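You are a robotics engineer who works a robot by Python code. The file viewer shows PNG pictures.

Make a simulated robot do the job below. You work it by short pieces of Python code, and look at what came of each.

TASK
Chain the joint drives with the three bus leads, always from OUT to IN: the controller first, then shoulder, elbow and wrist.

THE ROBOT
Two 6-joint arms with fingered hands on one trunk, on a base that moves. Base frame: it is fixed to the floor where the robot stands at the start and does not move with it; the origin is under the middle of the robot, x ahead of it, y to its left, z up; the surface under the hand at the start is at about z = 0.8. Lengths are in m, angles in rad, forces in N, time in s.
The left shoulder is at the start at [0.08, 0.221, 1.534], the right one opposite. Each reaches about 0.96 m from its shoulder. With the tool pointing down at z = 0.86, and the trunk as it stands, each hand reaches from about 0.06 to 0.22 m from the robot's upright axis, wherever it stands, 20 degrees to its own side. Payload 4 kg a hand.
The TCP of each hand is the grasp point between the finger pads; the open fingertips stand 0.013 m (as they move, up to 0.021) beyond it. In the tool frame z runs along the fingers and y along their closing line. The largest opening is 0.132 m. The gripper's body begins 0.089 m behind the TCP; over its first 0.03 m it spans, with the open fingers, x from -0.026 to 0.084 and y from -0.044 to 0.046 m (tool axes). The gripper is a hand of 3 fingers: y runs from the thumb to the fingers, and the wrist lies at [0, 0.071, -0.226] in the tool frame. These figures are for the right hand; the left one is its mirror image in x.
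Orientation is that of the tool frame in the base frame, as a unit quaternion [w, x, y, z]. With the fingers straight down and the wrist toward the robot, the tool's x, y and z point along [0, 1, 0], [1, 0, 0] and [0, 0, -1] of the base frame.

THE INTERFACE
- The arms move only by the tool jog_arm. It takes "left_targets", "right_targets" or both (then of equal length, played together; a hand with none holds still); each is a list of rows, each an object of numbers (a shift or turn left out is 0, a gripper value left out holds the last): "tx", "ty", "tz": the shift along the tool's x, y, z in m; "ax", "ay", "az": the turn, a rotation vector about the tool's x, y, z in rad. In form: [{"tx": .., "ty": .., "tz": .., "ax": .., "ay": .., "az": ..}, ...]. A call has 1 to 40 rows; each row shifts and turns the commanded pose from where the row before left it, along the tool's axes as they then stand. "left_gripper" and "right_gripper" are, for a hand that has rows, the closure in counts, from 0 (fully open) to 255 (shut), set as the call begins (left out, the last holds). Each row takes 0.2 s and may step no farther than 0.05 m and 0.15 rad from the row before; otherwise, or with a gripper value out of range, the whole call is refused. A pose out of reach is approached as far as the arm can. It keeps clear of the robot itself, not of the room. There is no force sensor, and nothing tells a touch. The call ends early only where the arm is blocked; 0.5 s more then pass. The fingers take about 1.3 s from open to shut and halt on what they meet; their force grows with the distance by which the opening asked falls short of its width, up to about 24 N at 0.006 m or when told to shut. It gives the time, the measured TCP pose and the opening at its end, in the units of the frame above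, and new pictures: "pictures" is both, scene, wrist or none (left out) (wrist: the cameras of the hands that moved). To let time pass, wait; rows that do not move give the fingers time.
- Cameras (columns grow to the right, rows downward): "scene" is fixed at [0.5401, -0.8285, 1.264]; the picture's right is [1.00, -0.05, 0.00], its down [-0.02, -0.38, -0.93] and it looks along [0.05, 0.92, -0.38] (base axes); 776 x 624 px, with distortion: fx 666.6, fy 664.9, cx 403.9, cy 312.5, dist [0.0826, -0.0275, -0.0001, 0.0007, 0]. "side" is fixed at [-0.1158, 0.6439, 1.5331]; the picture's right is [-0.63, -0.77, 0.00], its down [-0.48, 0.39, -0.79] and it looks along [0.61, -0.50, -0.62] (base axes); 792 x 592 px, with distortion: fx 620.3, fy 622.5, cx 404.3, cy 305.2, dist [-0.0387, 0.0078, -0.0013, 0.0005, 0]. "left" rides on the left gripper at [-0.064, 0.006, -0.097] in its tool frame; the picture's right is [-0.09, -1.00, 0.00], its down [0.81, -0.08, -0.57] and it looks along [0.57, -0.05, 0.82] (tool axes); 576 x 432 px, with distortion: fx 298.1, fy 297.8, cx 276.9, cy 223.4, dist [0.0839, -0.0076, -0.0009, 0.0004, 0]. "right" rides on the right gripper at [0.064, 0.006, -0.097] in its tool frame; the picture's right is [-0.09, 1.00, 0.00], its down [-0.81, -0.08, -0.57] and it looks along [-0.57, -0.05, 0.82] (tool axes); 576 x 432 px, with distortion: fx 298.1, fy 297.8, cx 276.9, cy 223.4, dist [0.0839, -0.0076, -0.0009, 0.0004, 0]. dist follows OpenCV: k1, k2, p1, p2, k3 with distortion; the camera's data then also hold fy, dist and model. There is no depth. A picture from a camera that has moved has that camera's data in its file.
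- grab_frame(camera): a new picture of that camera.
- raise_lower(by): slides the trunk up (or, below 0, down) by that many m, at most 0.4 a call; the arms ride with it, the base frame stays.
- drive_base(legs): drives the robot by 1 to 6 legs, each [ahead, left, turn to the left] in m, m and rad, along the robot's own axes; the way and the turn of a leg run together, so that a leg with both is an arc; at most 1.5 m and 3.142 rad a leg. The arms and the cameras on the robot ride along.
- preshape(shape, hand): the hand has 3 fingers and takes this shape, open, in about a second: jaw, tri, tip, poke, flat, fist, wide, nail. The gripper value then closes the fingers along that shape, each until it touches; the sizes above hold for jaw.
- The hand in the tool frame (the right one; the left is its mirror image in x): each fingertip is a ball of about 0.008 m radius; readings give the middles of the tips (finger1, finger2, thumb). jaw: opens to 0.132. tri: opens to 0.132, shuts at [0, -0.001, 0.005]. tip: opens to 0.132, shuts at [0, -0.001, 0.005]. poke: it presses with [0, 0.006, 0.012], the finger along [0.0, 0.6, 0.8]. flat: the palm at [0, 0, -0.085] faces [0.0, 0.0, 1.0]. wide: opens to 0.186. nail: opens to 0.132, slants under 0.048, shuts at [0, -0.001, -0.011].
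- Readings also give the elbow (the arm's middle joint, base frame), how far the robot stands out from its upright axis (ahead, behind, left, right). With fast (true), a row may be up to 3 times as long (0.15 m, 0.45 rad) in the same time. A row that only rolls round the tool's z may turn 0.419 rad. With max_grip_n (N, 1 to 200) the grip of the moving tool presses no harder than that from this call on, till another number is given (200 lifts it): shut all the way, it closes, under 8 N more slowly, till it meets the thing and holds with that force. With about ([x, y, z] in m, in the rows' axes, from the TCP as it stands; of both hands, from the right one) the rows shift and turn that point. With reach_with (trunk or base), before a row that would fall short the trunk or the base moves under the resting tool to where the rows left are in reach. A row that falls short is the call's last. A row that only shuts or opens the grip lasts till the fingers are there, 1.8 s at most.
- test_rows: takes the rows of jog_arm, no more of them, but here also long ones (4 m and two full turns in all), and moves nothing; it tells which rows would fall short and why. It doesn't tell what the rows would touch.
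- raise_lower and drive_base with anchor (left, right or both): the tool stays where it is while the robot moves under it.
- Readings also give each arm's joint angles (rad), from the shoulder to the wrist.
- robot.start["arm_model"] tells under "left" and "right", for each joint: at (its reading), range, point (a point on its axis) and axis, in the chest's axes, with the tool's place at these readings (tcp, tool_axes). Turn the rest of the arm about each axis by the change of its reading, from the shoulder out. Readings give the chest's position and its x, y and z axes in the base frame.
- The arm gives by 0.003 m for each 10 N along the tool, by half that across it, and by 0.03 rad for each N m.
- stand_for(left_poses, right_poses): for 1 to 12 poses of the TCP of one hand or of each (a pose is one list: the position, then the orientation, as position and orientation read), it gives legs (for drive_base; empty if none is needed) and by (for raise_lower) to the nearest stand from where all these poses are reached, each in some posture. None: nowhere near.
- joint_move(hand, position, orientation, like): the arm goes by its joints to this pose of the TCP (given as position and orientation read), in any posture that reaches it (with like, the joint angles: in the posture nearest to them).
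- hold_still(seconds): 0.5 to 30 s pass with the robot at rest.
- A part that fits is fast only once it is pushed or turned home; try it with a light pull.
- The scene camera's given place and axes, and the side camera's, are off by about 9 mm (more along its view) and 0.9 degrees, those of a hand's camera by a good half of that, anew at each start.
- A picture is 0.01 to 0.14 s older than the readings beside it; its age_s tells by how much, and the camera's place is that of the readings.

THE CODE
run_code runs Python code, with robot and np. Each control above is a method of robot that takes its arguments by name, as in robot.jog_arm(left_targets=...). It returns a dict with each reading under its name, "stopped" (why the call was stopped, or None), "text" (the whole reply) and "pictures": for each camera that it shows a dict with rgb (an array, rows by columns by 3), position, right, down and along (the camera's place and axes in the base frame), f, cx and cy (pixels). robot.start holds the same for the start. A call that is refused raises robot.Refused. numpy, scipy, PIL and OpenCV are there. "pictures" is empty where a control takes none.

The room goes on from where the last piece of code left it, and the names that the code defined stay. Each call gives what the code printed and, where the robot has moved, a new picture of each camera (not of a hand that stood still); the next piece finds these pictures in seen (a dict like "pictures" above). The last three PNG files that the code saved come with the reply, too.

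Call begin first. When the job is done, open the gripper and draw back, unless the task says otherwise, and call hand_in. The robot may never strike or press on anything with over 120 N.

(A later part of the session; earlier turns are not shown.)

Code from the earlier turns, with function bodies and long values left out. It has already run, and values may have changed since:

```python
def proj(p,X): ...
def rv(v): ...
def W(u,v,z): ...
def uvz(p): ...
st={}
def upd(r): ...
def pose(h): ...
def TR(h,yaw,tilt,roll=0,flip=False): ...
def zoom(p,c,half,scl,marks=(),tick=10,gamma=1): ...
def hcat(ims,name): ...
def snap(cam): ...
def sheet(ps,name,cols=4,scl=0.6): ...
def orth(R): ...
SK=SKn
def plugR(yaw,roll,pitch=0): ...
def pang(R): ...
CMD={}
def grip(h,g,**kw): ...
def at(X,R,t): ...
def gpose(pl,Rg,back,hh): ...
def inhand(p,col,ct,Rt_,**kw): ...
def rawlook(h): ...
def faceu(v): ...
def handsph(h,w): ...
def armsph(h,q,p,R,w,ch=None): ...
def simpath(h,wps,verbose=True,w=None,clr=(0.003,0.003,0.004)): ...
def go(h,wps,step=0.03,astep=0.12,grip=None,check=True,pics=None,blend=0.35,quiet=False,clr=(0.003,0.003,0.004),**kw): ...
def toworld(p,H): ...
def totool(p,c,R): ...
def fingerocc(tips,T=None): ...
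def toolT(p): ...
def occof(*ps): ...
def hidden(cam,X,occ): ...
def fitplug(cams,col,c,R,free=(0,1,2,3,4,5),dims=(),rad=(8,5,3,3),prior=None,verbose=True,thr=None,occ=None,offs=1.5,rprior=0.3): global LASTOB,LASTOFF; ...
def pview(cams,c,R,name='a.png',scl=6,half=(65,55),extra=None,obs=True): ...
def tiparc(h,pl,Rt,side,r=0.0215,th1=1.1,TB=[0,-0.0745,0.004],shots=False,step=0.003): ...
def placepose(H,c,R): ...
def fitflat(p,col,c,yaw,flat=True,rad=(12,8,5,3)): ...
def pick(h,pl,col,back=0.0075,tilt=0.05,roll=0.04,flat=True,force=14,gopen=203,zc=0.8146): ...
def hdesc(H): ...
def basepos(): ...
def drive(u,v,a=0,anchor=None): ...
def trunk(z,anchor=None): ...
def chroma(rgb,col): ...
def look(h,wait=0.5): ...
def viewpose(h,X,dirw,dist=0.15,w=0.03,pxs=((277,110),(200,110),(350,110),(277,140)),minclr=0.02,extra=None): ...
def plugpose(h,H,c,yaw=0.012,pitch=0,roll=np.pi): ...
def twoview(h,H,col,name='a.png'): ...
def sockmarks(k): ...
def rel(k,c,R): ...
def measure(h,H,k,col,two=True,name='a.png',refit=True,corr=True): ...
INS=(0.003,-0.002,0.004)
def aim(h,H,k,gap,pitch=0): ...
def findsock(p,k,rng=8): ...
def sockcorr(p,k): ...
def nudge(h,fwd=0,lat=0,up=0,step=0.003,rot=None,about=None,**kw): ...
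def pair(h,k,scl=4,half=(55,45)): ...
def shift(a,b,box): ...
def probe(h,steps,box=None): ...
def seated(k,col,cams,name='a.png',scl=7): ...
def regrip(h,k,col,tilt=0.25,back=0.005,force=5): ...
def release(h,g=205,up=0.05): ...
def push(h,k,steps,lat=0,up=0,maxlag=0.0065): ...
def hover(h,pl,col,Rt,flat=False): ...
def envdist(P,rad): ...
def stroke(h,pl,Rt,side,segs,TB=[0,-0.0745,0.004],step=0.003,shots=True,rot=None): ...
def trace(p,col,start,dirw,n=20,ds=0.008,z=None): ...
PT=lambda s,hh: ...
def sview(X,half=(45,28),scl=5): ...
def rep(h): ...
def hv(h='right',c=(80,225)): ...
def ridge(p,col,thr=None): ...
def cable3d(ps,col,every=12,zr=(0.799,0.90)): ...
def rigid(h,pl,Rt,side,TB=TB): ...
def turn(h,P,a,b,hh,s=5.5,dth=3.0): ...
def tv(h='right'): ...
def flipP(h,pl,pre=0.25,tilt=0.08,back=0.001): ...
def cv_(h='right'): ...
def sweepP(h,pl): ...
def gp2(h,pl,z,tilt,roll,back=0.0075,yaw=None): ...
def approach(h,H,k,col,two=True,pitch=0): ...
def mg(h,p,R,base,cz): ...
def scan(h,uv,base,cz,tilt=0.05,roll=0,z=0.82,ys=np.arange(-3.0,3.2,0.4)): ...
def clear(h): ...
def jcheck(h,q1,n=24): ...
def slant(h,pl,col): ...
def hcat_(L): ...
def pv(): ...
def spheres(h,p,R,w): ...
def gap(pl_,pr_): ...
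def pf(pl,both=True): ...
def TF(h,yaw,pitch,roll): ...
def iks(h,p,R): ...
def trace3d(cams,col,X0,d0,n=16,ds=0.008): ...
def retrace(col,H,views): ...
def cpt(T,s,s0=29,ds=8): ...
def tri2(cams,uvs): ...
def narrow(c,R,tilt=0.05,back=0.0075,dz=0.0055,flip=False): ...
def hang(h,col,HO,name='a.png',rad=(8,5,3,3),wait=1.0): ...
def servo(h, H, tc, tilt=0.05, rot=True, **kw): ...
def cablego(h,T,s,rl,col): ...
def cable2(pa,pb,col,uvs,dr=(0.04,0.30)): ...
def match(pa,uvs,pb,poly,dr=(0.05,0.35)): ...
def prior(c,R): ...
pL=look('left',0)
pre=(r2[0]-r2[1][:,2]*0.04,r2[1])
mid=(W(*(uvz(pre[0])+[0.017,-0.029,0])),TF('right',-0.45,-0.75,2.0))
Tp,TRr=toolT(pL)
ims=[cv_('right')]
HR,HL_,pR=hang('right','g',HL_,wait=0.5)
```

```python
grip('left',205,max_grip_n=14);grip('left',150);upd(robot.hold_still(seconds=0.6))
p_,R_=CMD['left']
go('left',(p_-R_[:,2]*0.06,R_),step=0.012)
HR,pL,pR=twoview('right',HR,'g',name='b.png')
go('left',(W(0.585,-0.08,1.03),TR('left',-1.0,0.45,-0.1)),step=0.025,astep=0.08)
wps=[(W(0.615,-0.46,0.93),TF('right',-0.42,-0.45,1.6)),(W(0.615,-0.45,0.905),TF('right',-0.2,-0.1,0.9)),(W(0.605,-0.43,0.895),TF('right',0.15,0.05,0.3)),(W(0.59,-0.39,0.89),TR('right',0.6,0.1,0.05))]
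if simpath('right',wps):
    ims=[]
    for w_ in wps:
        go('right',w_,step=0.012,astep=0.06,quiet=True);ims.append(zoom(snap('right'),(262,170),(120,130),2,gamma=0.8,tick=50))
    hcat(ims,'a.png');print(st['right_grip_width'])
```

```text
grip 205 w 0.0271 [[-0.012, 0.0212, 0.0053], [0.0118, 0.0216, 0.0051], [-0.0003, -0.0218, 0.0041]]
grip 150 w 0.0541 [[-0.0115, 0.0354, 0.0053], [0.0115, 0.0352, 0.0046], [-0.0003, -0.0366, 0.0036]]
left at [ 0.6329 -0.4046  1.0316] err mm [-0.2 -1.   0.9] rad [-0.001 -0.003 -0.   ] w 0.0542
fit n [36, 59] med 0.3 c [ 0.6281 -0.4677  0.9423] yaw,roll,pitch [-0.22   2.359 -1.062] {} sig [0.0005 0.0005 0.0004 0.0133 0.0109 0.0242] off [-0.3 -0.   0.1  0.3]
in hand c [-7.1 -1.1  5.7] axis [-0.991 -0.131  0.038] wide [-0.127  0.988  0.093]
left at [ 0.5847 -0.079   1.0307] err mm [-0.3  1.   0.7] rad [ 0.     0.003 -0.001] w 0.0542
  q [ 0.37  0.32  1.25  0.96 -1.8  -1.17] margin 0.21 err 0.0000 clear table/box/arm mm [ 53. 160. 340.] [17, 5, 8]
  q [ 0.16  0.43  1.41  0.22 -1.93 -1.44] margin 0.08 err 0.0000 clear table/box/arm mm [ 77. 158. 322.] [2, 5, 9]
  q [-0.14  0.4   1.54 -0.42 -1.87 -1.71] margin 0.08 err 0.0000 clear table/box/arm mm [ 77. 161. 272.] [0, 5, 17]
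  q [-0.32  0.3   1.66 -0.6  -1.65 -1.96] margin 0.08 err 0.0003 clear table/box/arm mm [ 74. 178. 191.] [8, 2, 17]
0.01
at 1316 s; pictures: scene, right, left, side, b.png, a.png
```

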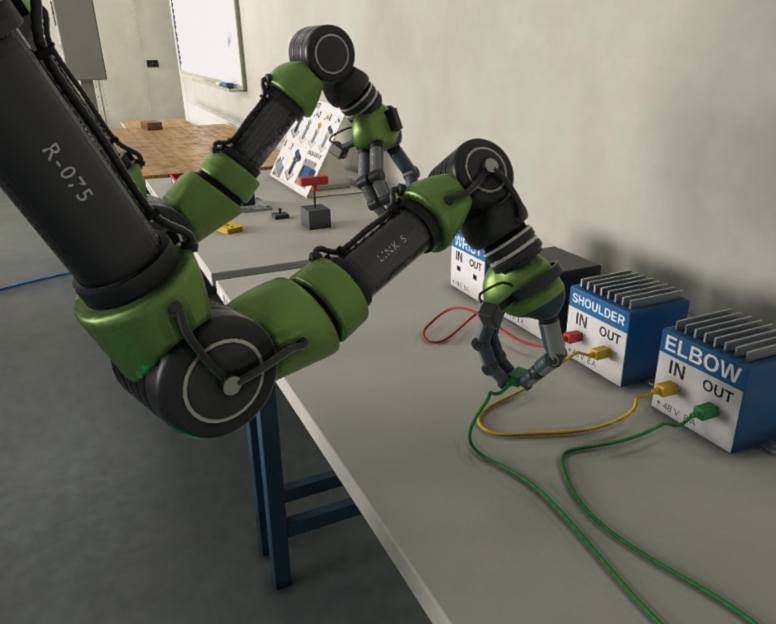

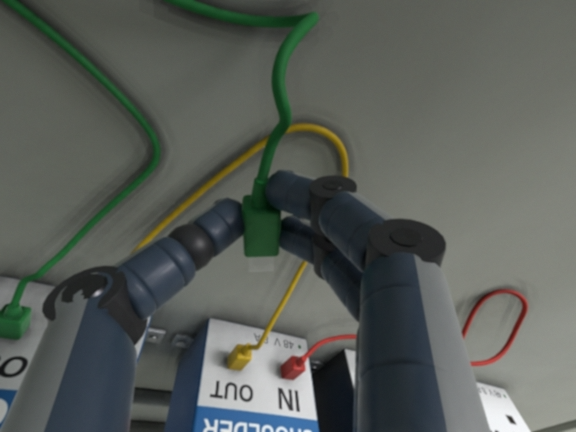

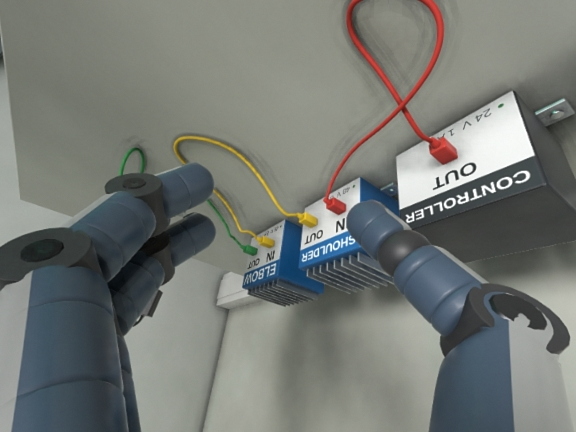

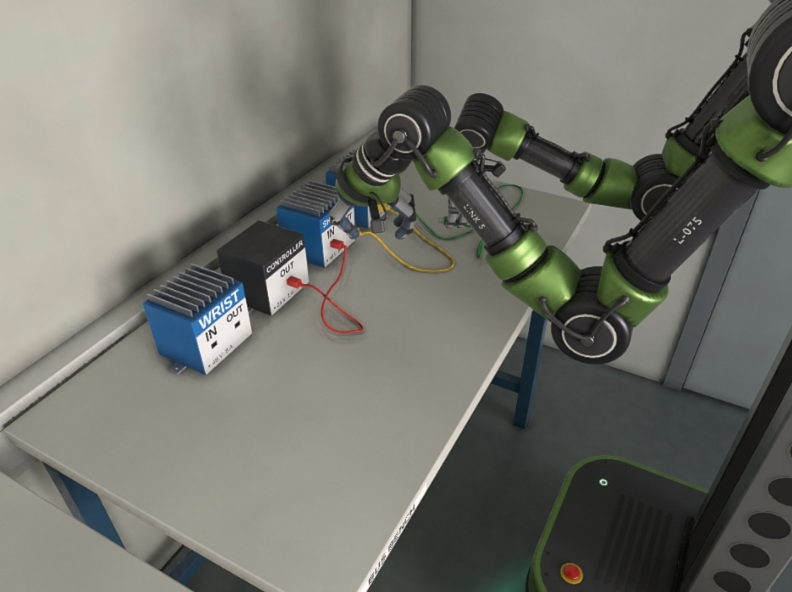

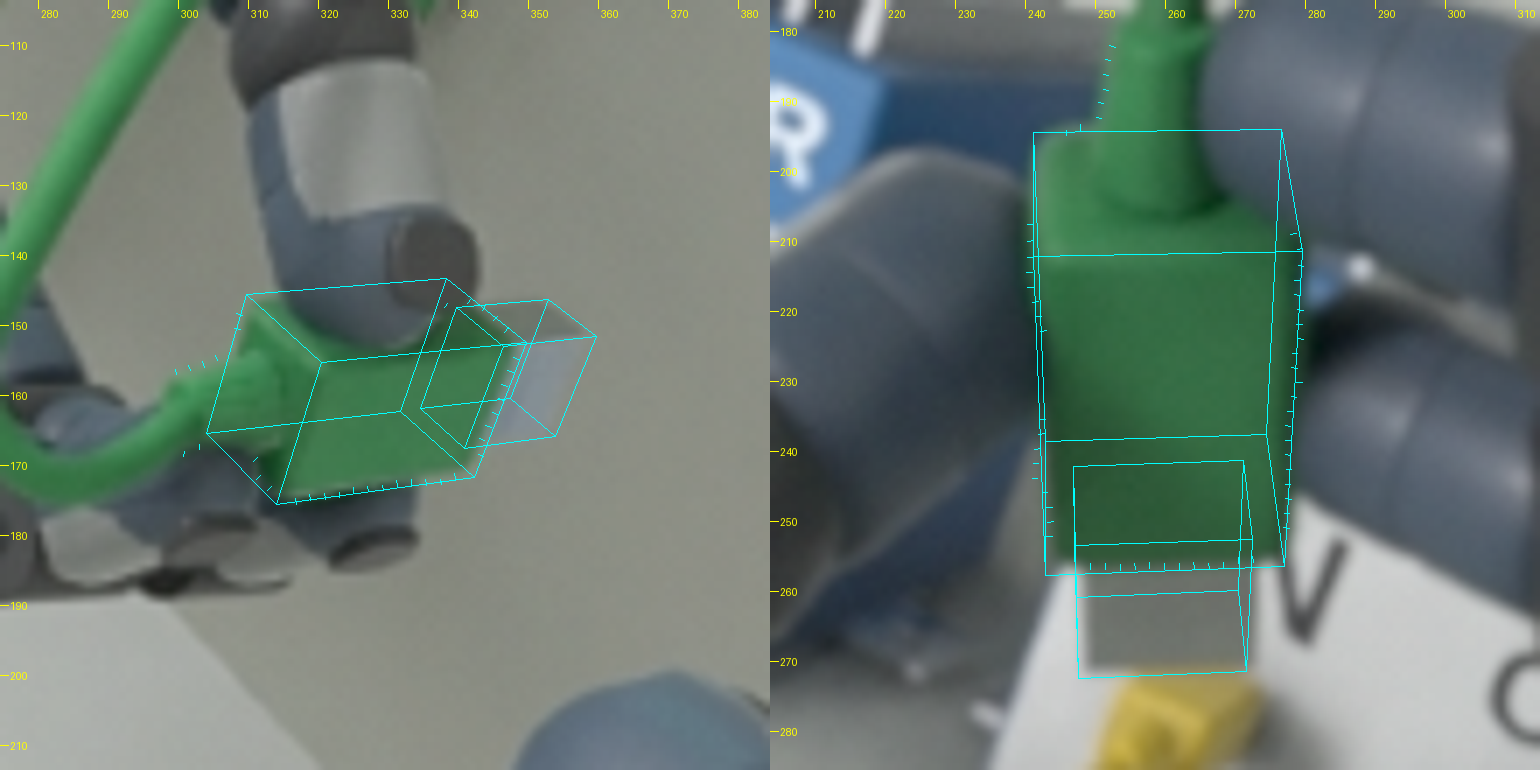

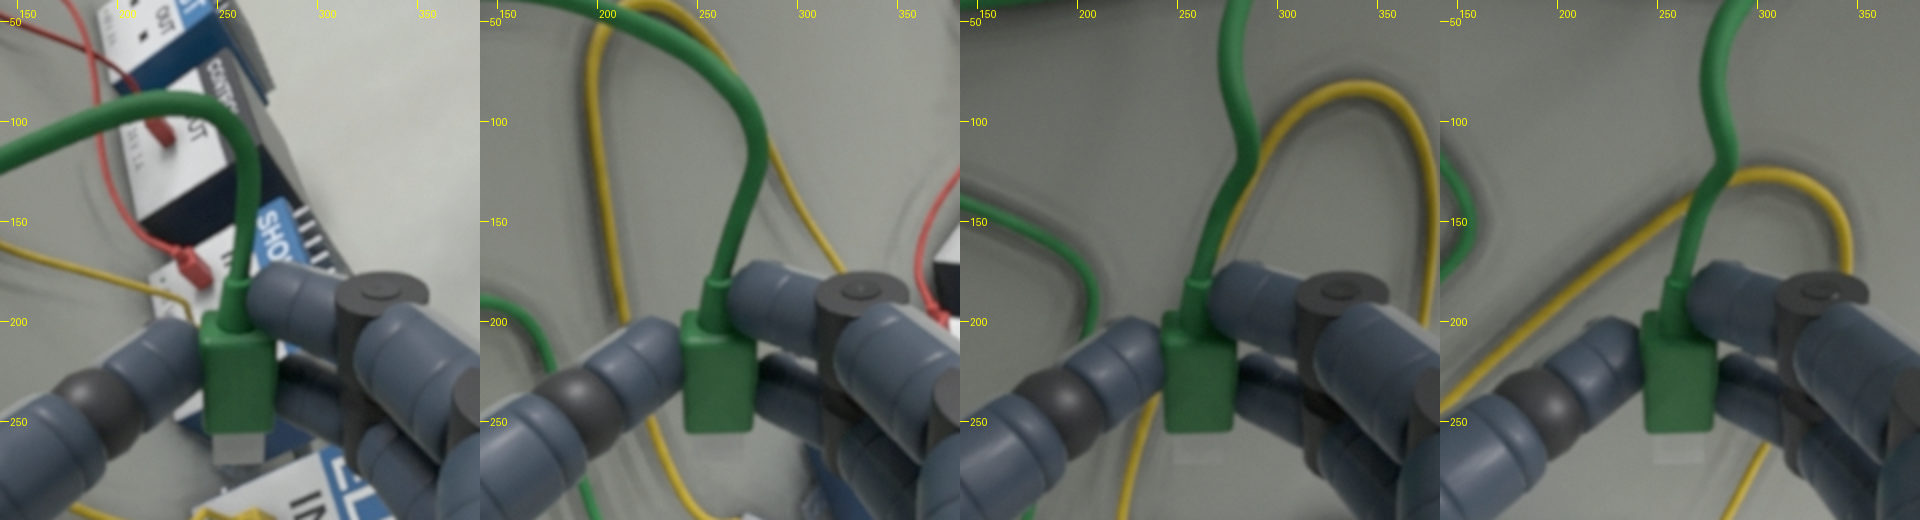

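```python
go('left',(W(0.56,-0.06,1.12),TR('left',-0.9,0.5,-0.15)),step=0.025,astep=0.08)
go('right',(W(0.55,-0.36,0.885),TR('right',1.0,0.1,0.05)),step=0.012,astep=0.06)
ims=[]
for bv in (-0.16,-0.04):
    drive(0.005,bv,0);ims.append(snap('scene'));print(uvz(pose('right')[0]),st['right_grip_width'])
sheet(ims,'a.png',2,0.8)
```

```text
left at [ 0.5627 -0.0594  1.1191] err mm [ 2.7  0.6 -0.9] rad [-0.     0.002 -0.003] w 0.0542
right at [ 0.549  -0.3613  0.8844] err mm [-1.  -1.3 -0.6] rad [-0.006  0.003 -0.001] w 0.01
base [ 0.0032 -0.1635  0.002 ] chest z 1.3685
[ 0.5509 -0.2405  0.8845] 0.01
base [ 0.0091 -0.0406  0.007 ] chest z 1.3674
[ 0.5531 -0.1164  0.8839] 0.01
at 1324 s; pictures: scene, right, left, side, a.png
```

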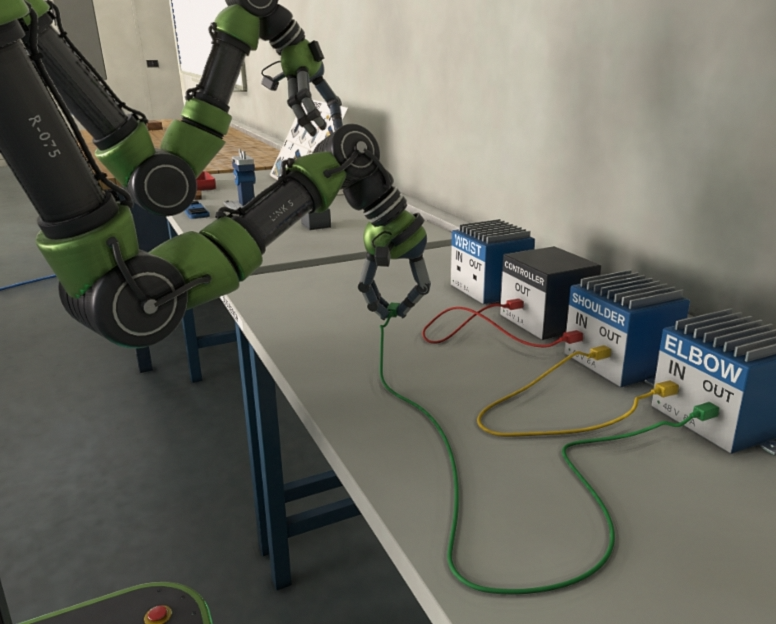

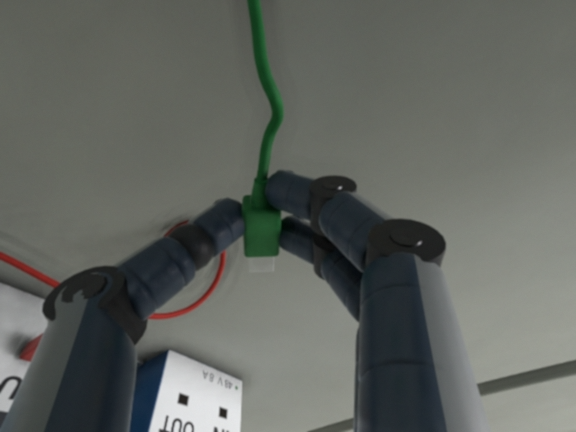

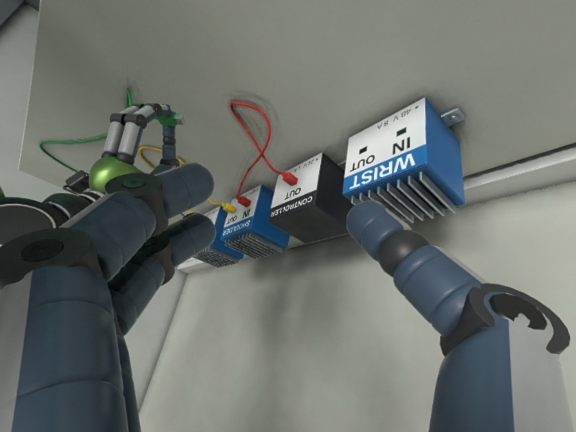

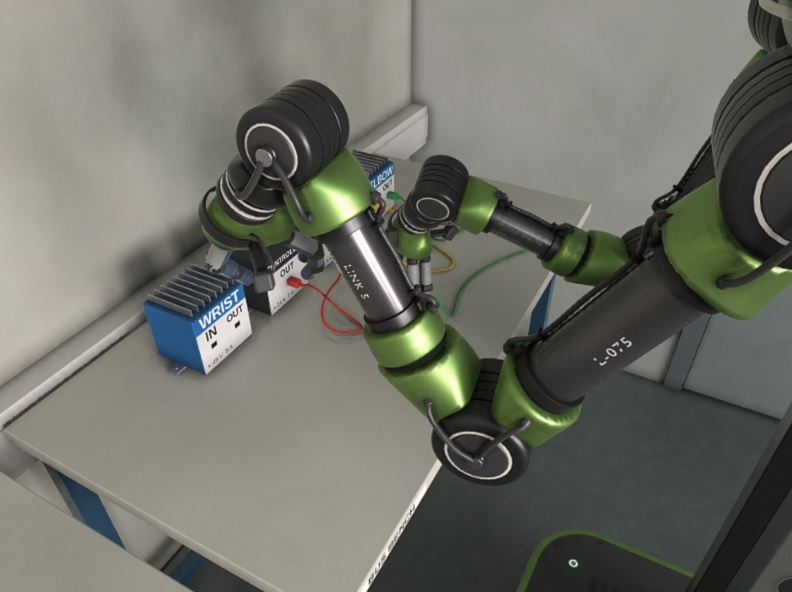

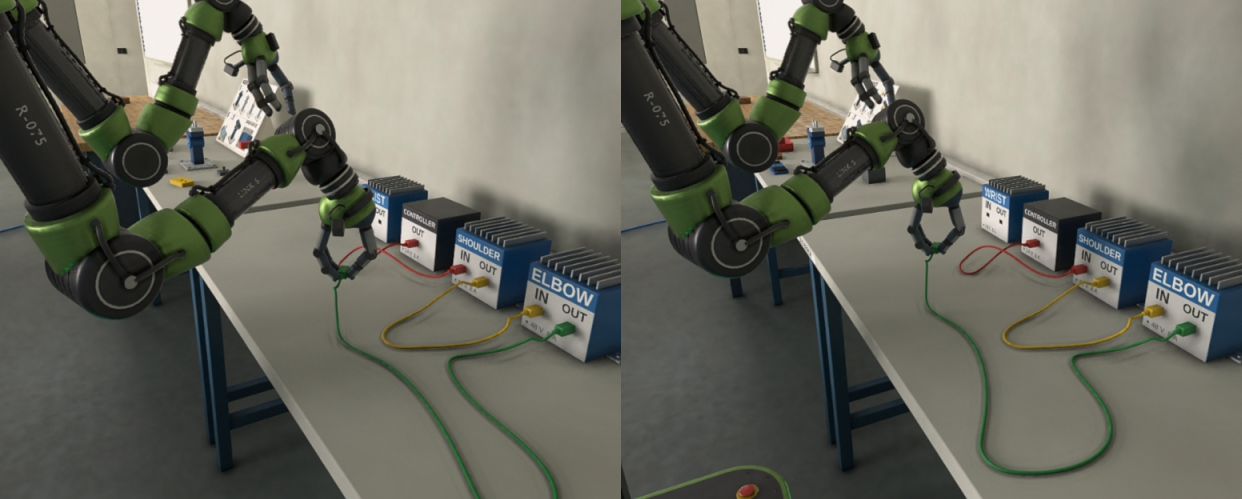

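```python
ims=[]
for bu,bv in ((0.01,0.07),(0.05,0.16)):
    drive(bu,bv,0);ims.append(snap('scene'));print(uvz(pose('right')[0]),uvz(pose('left')[0]),st['right_grip_width'])
sheet(ims,'a.png',2,0.8)
```

```text
base [0.0115 0.0716 0.002 ] chest z 1.3684
[ 0.5537 -0.0078  0.8836] [0.566  0.2925 1.1188] 0.01
base [0.0436 0.1582 0.004 ] chest z 1.3682
[0.5911 0.0806 0.8843] [0.6049 0.3822 1.1193] 0.01
at 1328 s; pictures: scene, right, left, side, a.png
```

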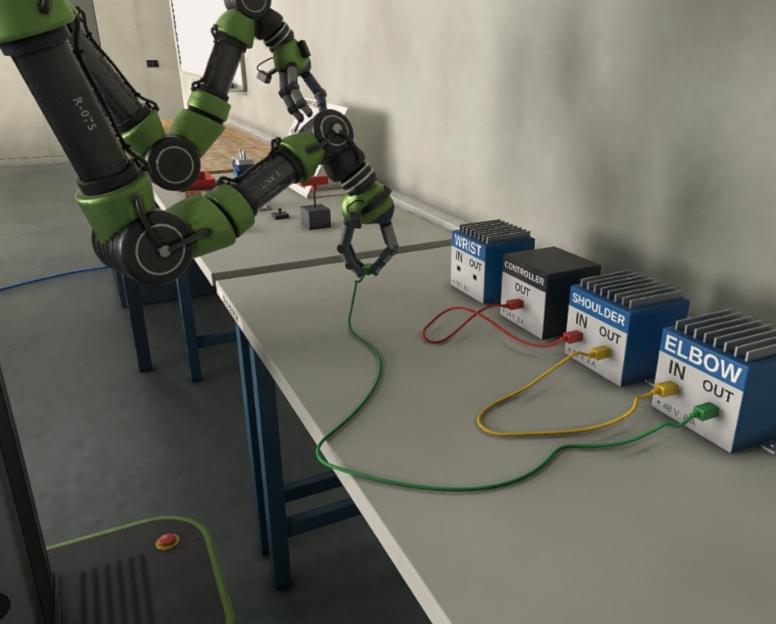

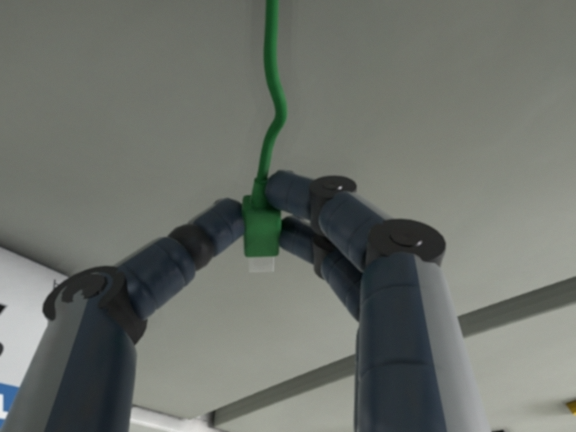

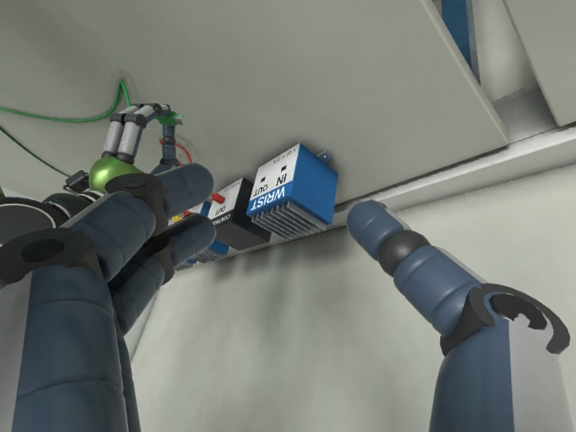

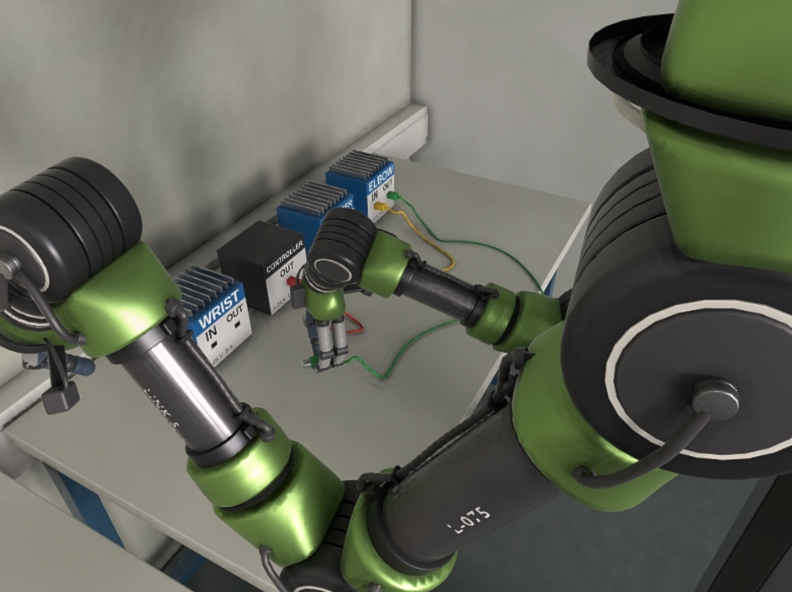

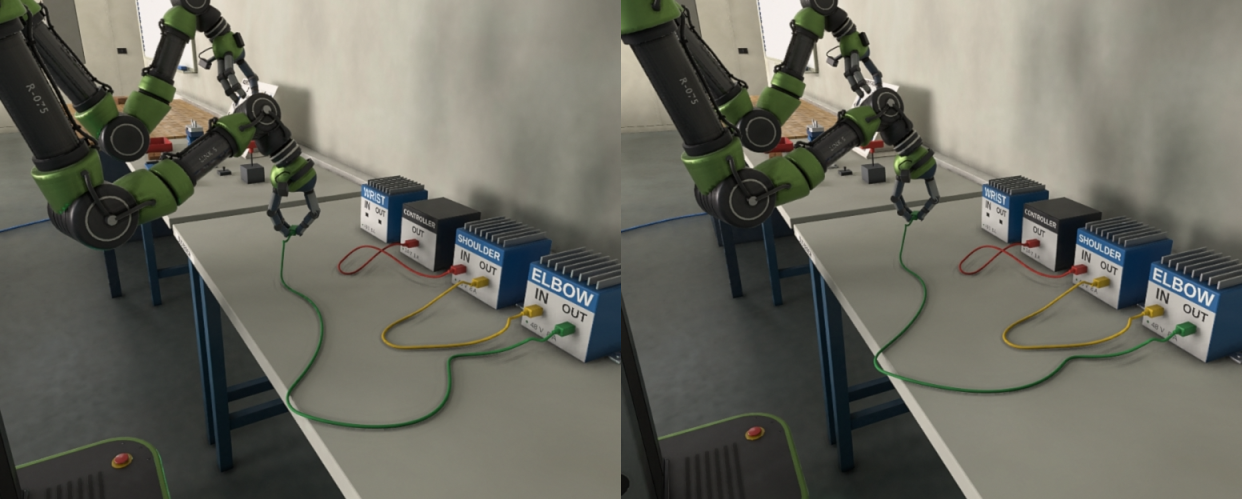

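```python
k='wIN';v_=uvz(SK[k])[1]
w1=(W(0.66,0.10,0.875),TR('right',0.65,0.1,0.08))
print(simpath('right',[w1]));go('right',w1,step=0.01,astep=0.04)
print([round(mg(h,*pose(h),(0.06,0.31,0),cz),2) for h in ('left','right') for cz in (1.37,1.335)])
go('left',(W(0.64,0.36,1.02),TR('left',-1.2,0.55,-0.1)),step=0.02)
print([round(mg(h,*pose(h),(0.06,0.31,0),cz),2) for h in ('left','right') for cz in (1.37,1.335)])
drive(0.06,0.31,0,anchor='both');trunk(1.335,anchor='both')
HR=(HR[0],HR[1]@rv([np.pi,0,0])) if HR[1][1,1]>0 else HR
go('right',aim('right',HR,k,0.09,0.02),step=0.01,astep=0.04)
```

```text
q [-0.37  0.41  1.46 -0.57 -1.59 -1.9 ] margin 0.42 err 0.0000 clear table/box/arm mm [ 60. 100. 163.] [8, 2, 17]
True
right at [0.6604 0.0994 0.8752] err mm [ 0.4 -0.6  0.2] rad [-0.001  0.002  0.005] w 0.01
[np.float64(0.04), -1, np.float64(0.5), np.float64(0.42)]
left at [0.6396 0.3592 1.0189] err mm [-0.4 -0.8 -1.1] rad [-0.006 -0.001  0.001] w 0.0542
[np.float64(0.49), np.float64(0.39), np.float64(0.5), np.float64(0.42)]
base [0.0621 0.3111 0.    ] chest z 1.3692
chest z 1.3347
right at [0.6743 0.1088 0.8488] err mm [ 2.2  0.3 -0.6] rad [0.    0.005 0.005] w 0.01
at 1340 s; pictures: scene, right, left, side
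```

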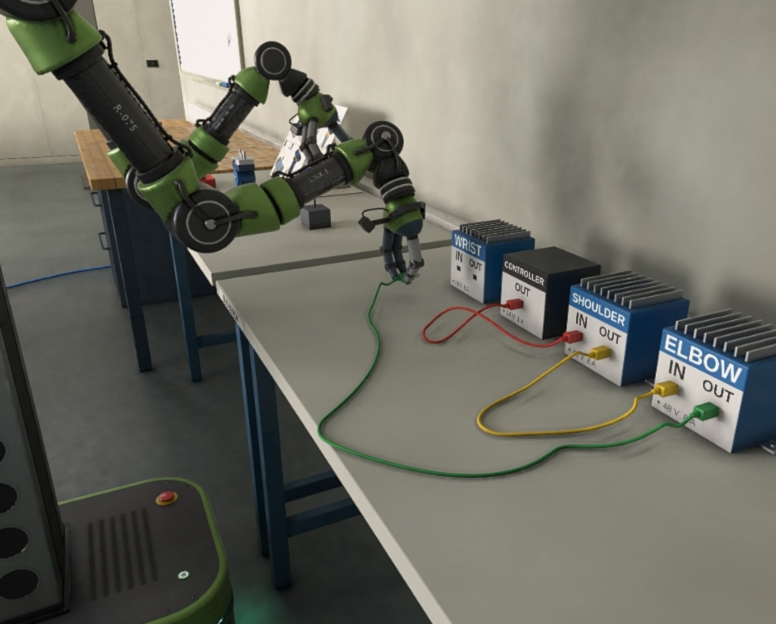

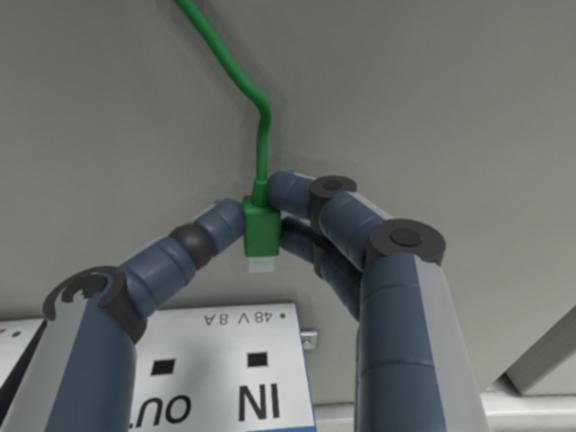

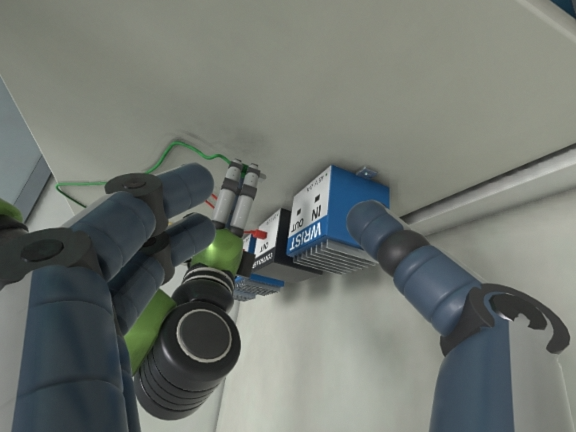

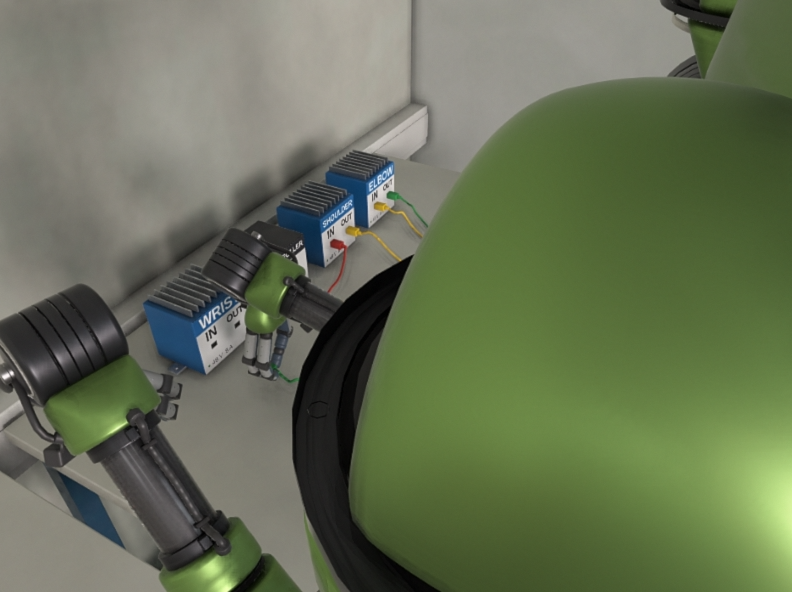

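```python
vw=(W(0.69,v_+0.09,0.875),TR('left',-1.6,0.75));mid=(W(0.67,v_+0.17,0.93),TR('left',-1.45,0.65))
print(simpath('left',[mid,vw],w=0.132))
go('left',[mid,vw],grip=0,step=0.018,astep=0.07)
pR=look('right');pL=look('left',0);cw,Rw=toworld(pR,HR)
q=proj(pL,cw)[0]
hcat([zoom(pL,q+[8,0],(42,36),10,gamma=0.9),zoom(pR,(262,245),(36,36),10,gamma=0.9)],'b.png')
cw,Rw=fitplug([pL,pR],'g',cw,Rw,occ=occof(pR,pL),rprior=0.04);pview([pL,pR],cw,Rw,'a.png',half=(50,50),scl=8);hdesc(totool(pR,cw,Rw))
```

```text
q [-0.28  0.28  1.77  0.2  -1.16 -2.49] margin 0.43 err 0.0000 clear table/box/arm mm [108. 145.  96.] [4, 0, 8]
  q [-0.35  0.37  1.42  0.39 -0.89 -2.63] margin 0.37 err 0.0003 clear table/box/arm mm [53. 54. 17.] [4, 0, 8]
True
left at [0.6902 0.2001 0.8724] err mm [ 0.2 -0.2 -2.6] rad [-0.001 -0.003  0.   ] w 0.1313
fit n [13, 58] med 0.22 c [0.6851 0.1096 0.8436] yaw,roll,pitch [ 0.03  -3.128  0.05 ] {} sig [0.0008 0.0005 0.0005 0.0212 0.0196 0.0075] off [-3.2 -0.2 -0.   0.8]
in hand c [-7.9 -0.5  7. ] axis [-0.993 -0.115  0.004] wide [ 0.114 -0.99  -0.079]
at 1344 s; pictures: scene, left, side, b.png, a.png
```

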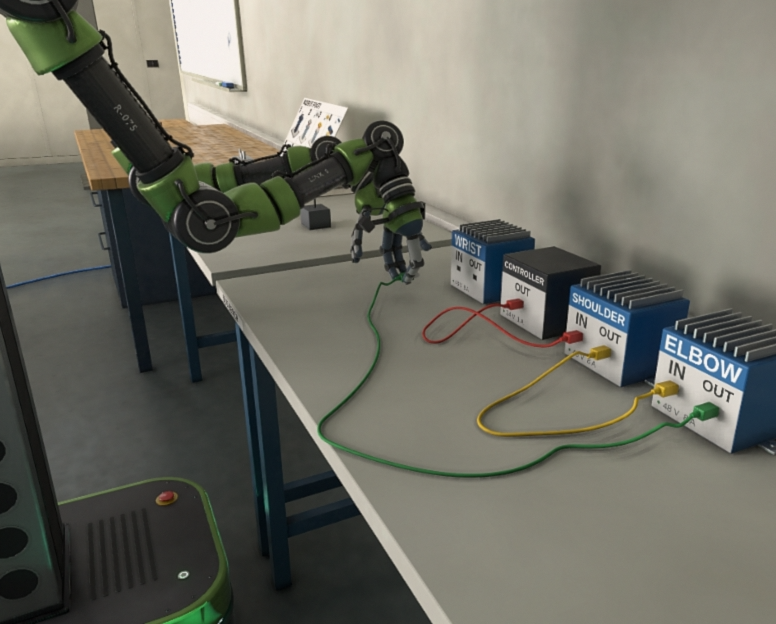

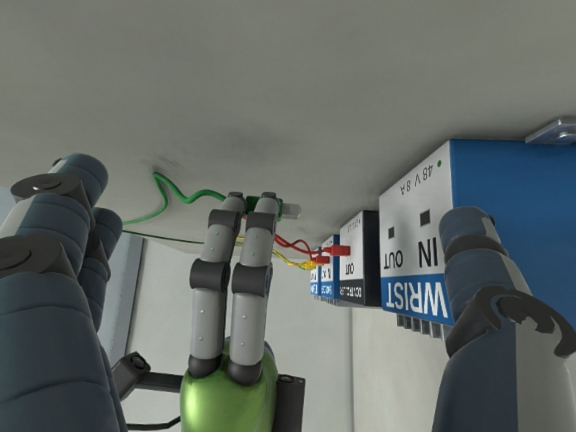

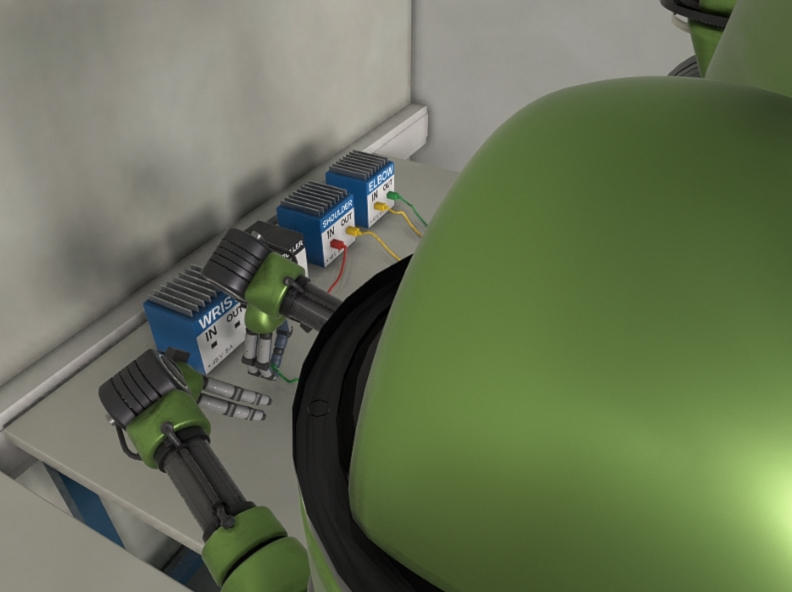

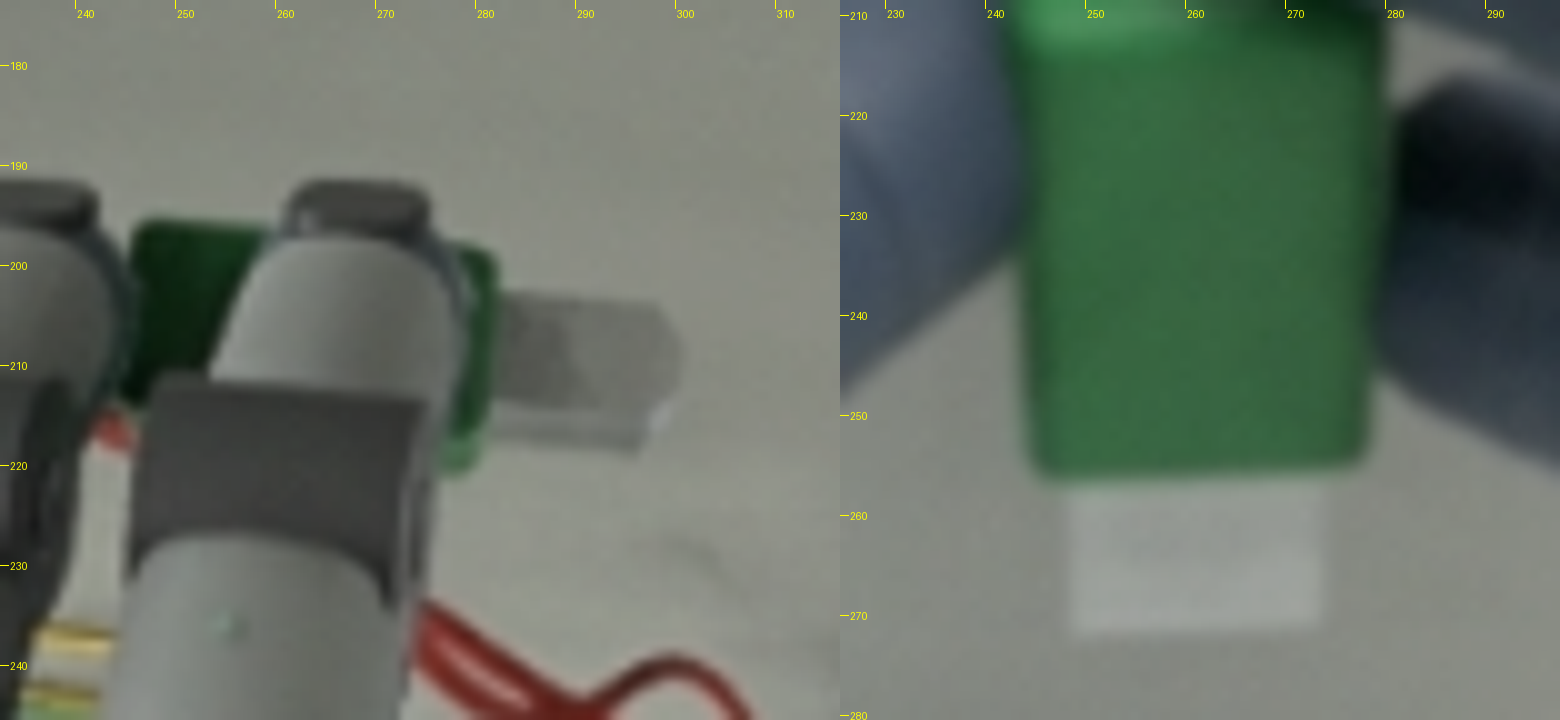

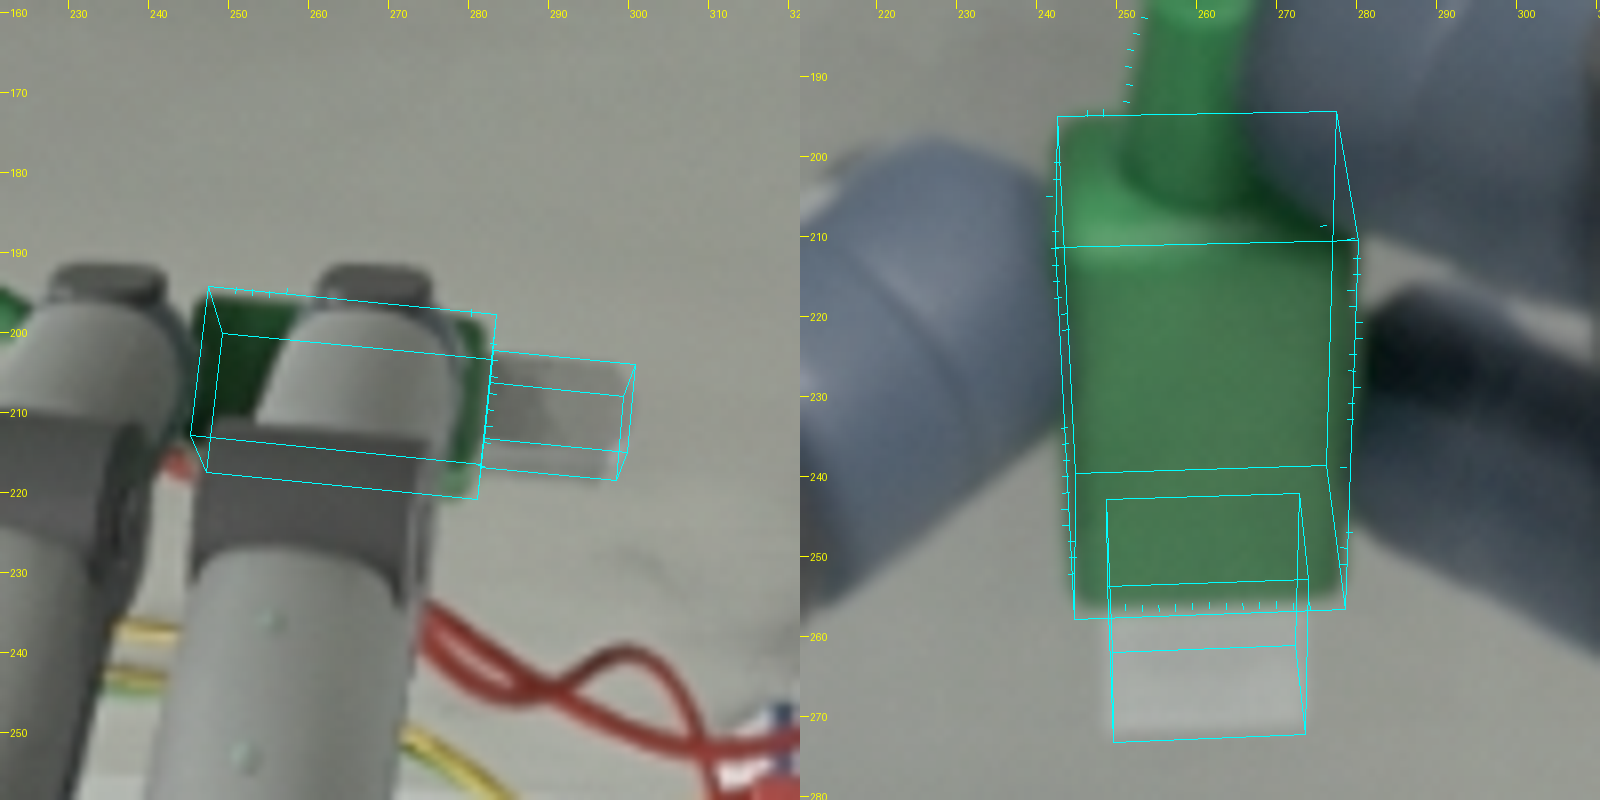

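```python
dep=(cw-pR['position'])@np.array(pR['along']);of=LASTOFF[1];y_,r_,p_=pang(Rw);Rw=plugR(y_,r_,p_-0.014)
HR=totool(pR,cw+(np.array(pR['right'])*of[0]+np.array(pR['down'])*of[1])*dep/298,Rw);hdesc(HR)
go('left',(W(0.70,v_+0.11,0.882),TR('left',-1.55,0.7)),step=0.012,astep=0.05)
print(simpath('right',[aim('right',HR,k,-0.014,0.01)],clr=INS))
d,a=approach('right',HR,k,'g',pitch=0.01)
```

```text
in hand c [-8.2 -0.6  6.8] axis [-0.993 -0.116  0.018] wide [ 0.114 -0.99  -0.079]
left at [0.7002 0.2217 0.8821] err mm [0.2 1.4 0.1] rad [ 0.001  0.003 -0.   ] w 0.1313
  q [-0.11  0.73  0.96 -0.62 -1.62 -1.63] margin 0.24 err 0.0000 clear table/box/arm mm [34.  2. 44.] [0, 4, 6]
True
right cam shift mm [0.  0.4 0. ] score 0.63
own cam: tip rel mm [-12.3   0.5  -0.4] yaw/roll/pitch [ 0.001 -0.     0.011]
left cam shift mm [0.8 0.3 0.2] score 0.51
refit: tip rel mm [-11.    0.7  -1.4] yaw/roll/pitch [ 0.009 -0.005  0.022] off [ 0.1  2.9  0.  -0.2]
right cam shift mm [-0.4  1.1 -0.4] score 0.59
own cam: tip rel mm [-8.5 -0.3  0.3] yaw/roll/pitch [ 0.004 -0.001  0.009]
left cam shift mm [0.7 0.2 0.4] score 0.46
refit: tip rel mm [-8.4 -0.2  0.4] yaw/roll/pitch [ 0.007 -0.008  0.02 ] off [-1.   2.3  0.   0.1]
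at 1349 s; pictures: scene, right, left, side, a.png
```

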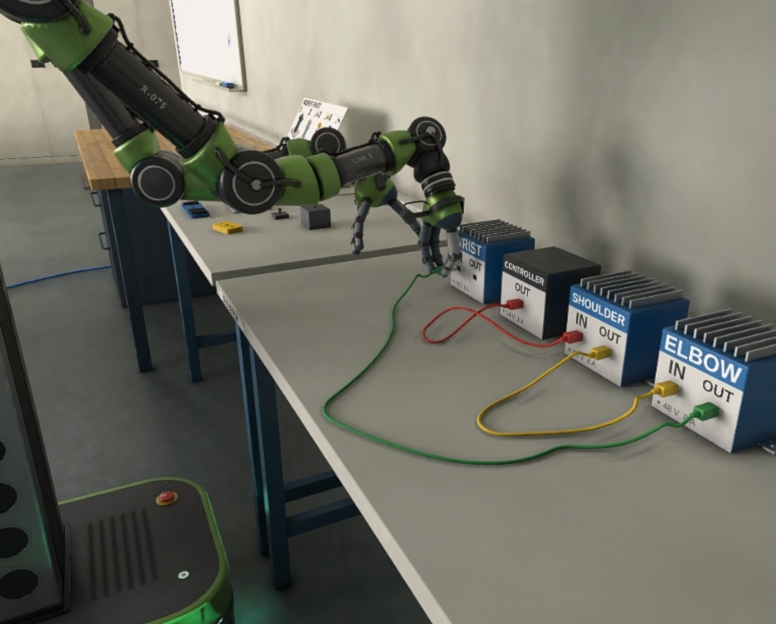

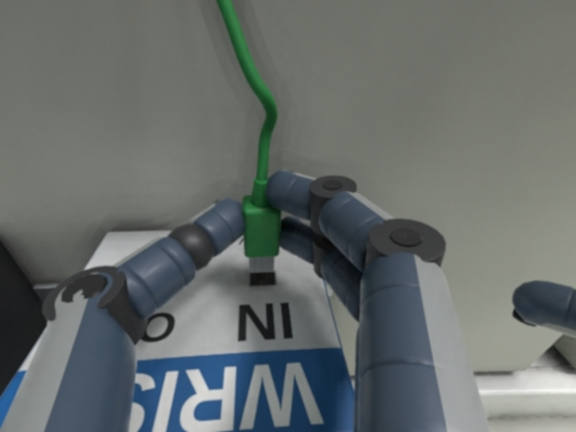

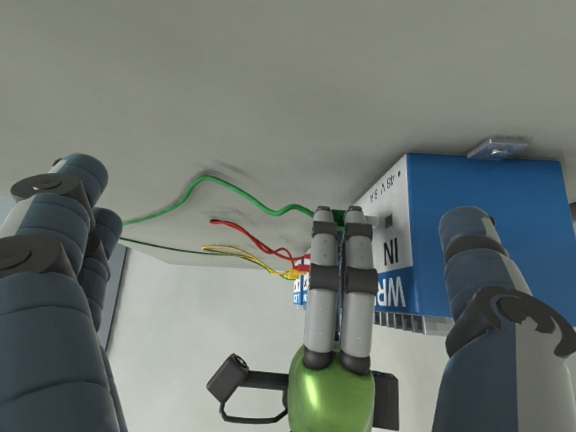

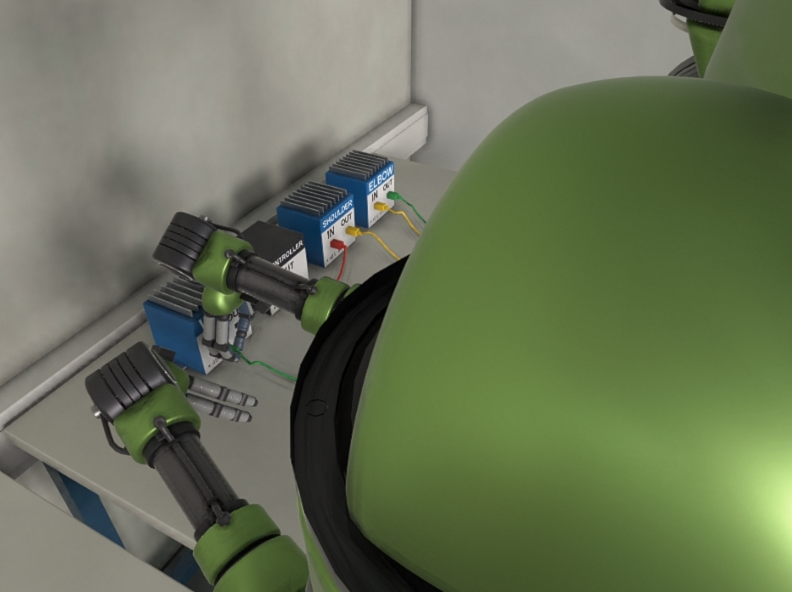

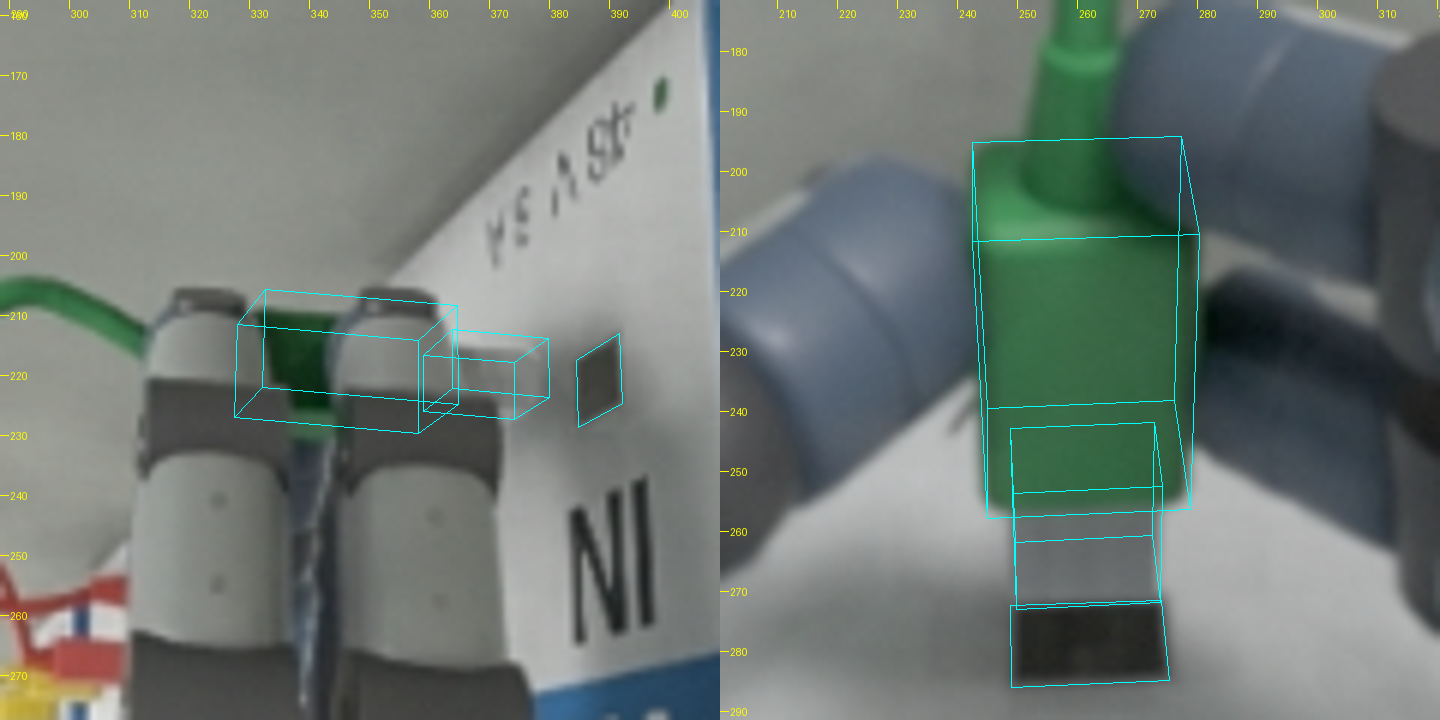

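```python
push('right',k,[0.0078,0.004,0.004,0.003,0.003,0.003,0.002],up=-0.0014,lat=0.0001)
```

```text
cmd 7.8 moved 8.5 lag -0.7 lat 0.5 up 0.4 defl [-0.     0.    -0.001] w 0.01
cmd 11.8 moved 11.6 lag 0.2 lat 0.7 up 0.1 defl [-0.     0.     0.001] w 0.01
cmd 15.8 moved 14.0 lag 1.8 lat -0.3 up 1.8 defl [-0.     0.002  0.001] w 0.0098
cmd 18.8 moved 17.0 lag 1.8 lat 0.2 up 0.9 defl [-0.     0.002  0.001] w 0.0098
cmd 21.8 moved 17.8 lag 4.0 lat -0.7 up 0.5 defl [-0.002  0.004  0.001] w 0.0098
cmd 24.8 moved 23.6 lag 1.2 lat 0.3 up 1.8 defl [0.001 0.008 0.003] w 0.0098
cmd 26.8 moved 24.5 lag 2.3 lat -0.7 up 1.7 defl [-0.002  0.006  0.005] w 0.0098
at 1355 s; pictures: scene, right, side, a.png
```

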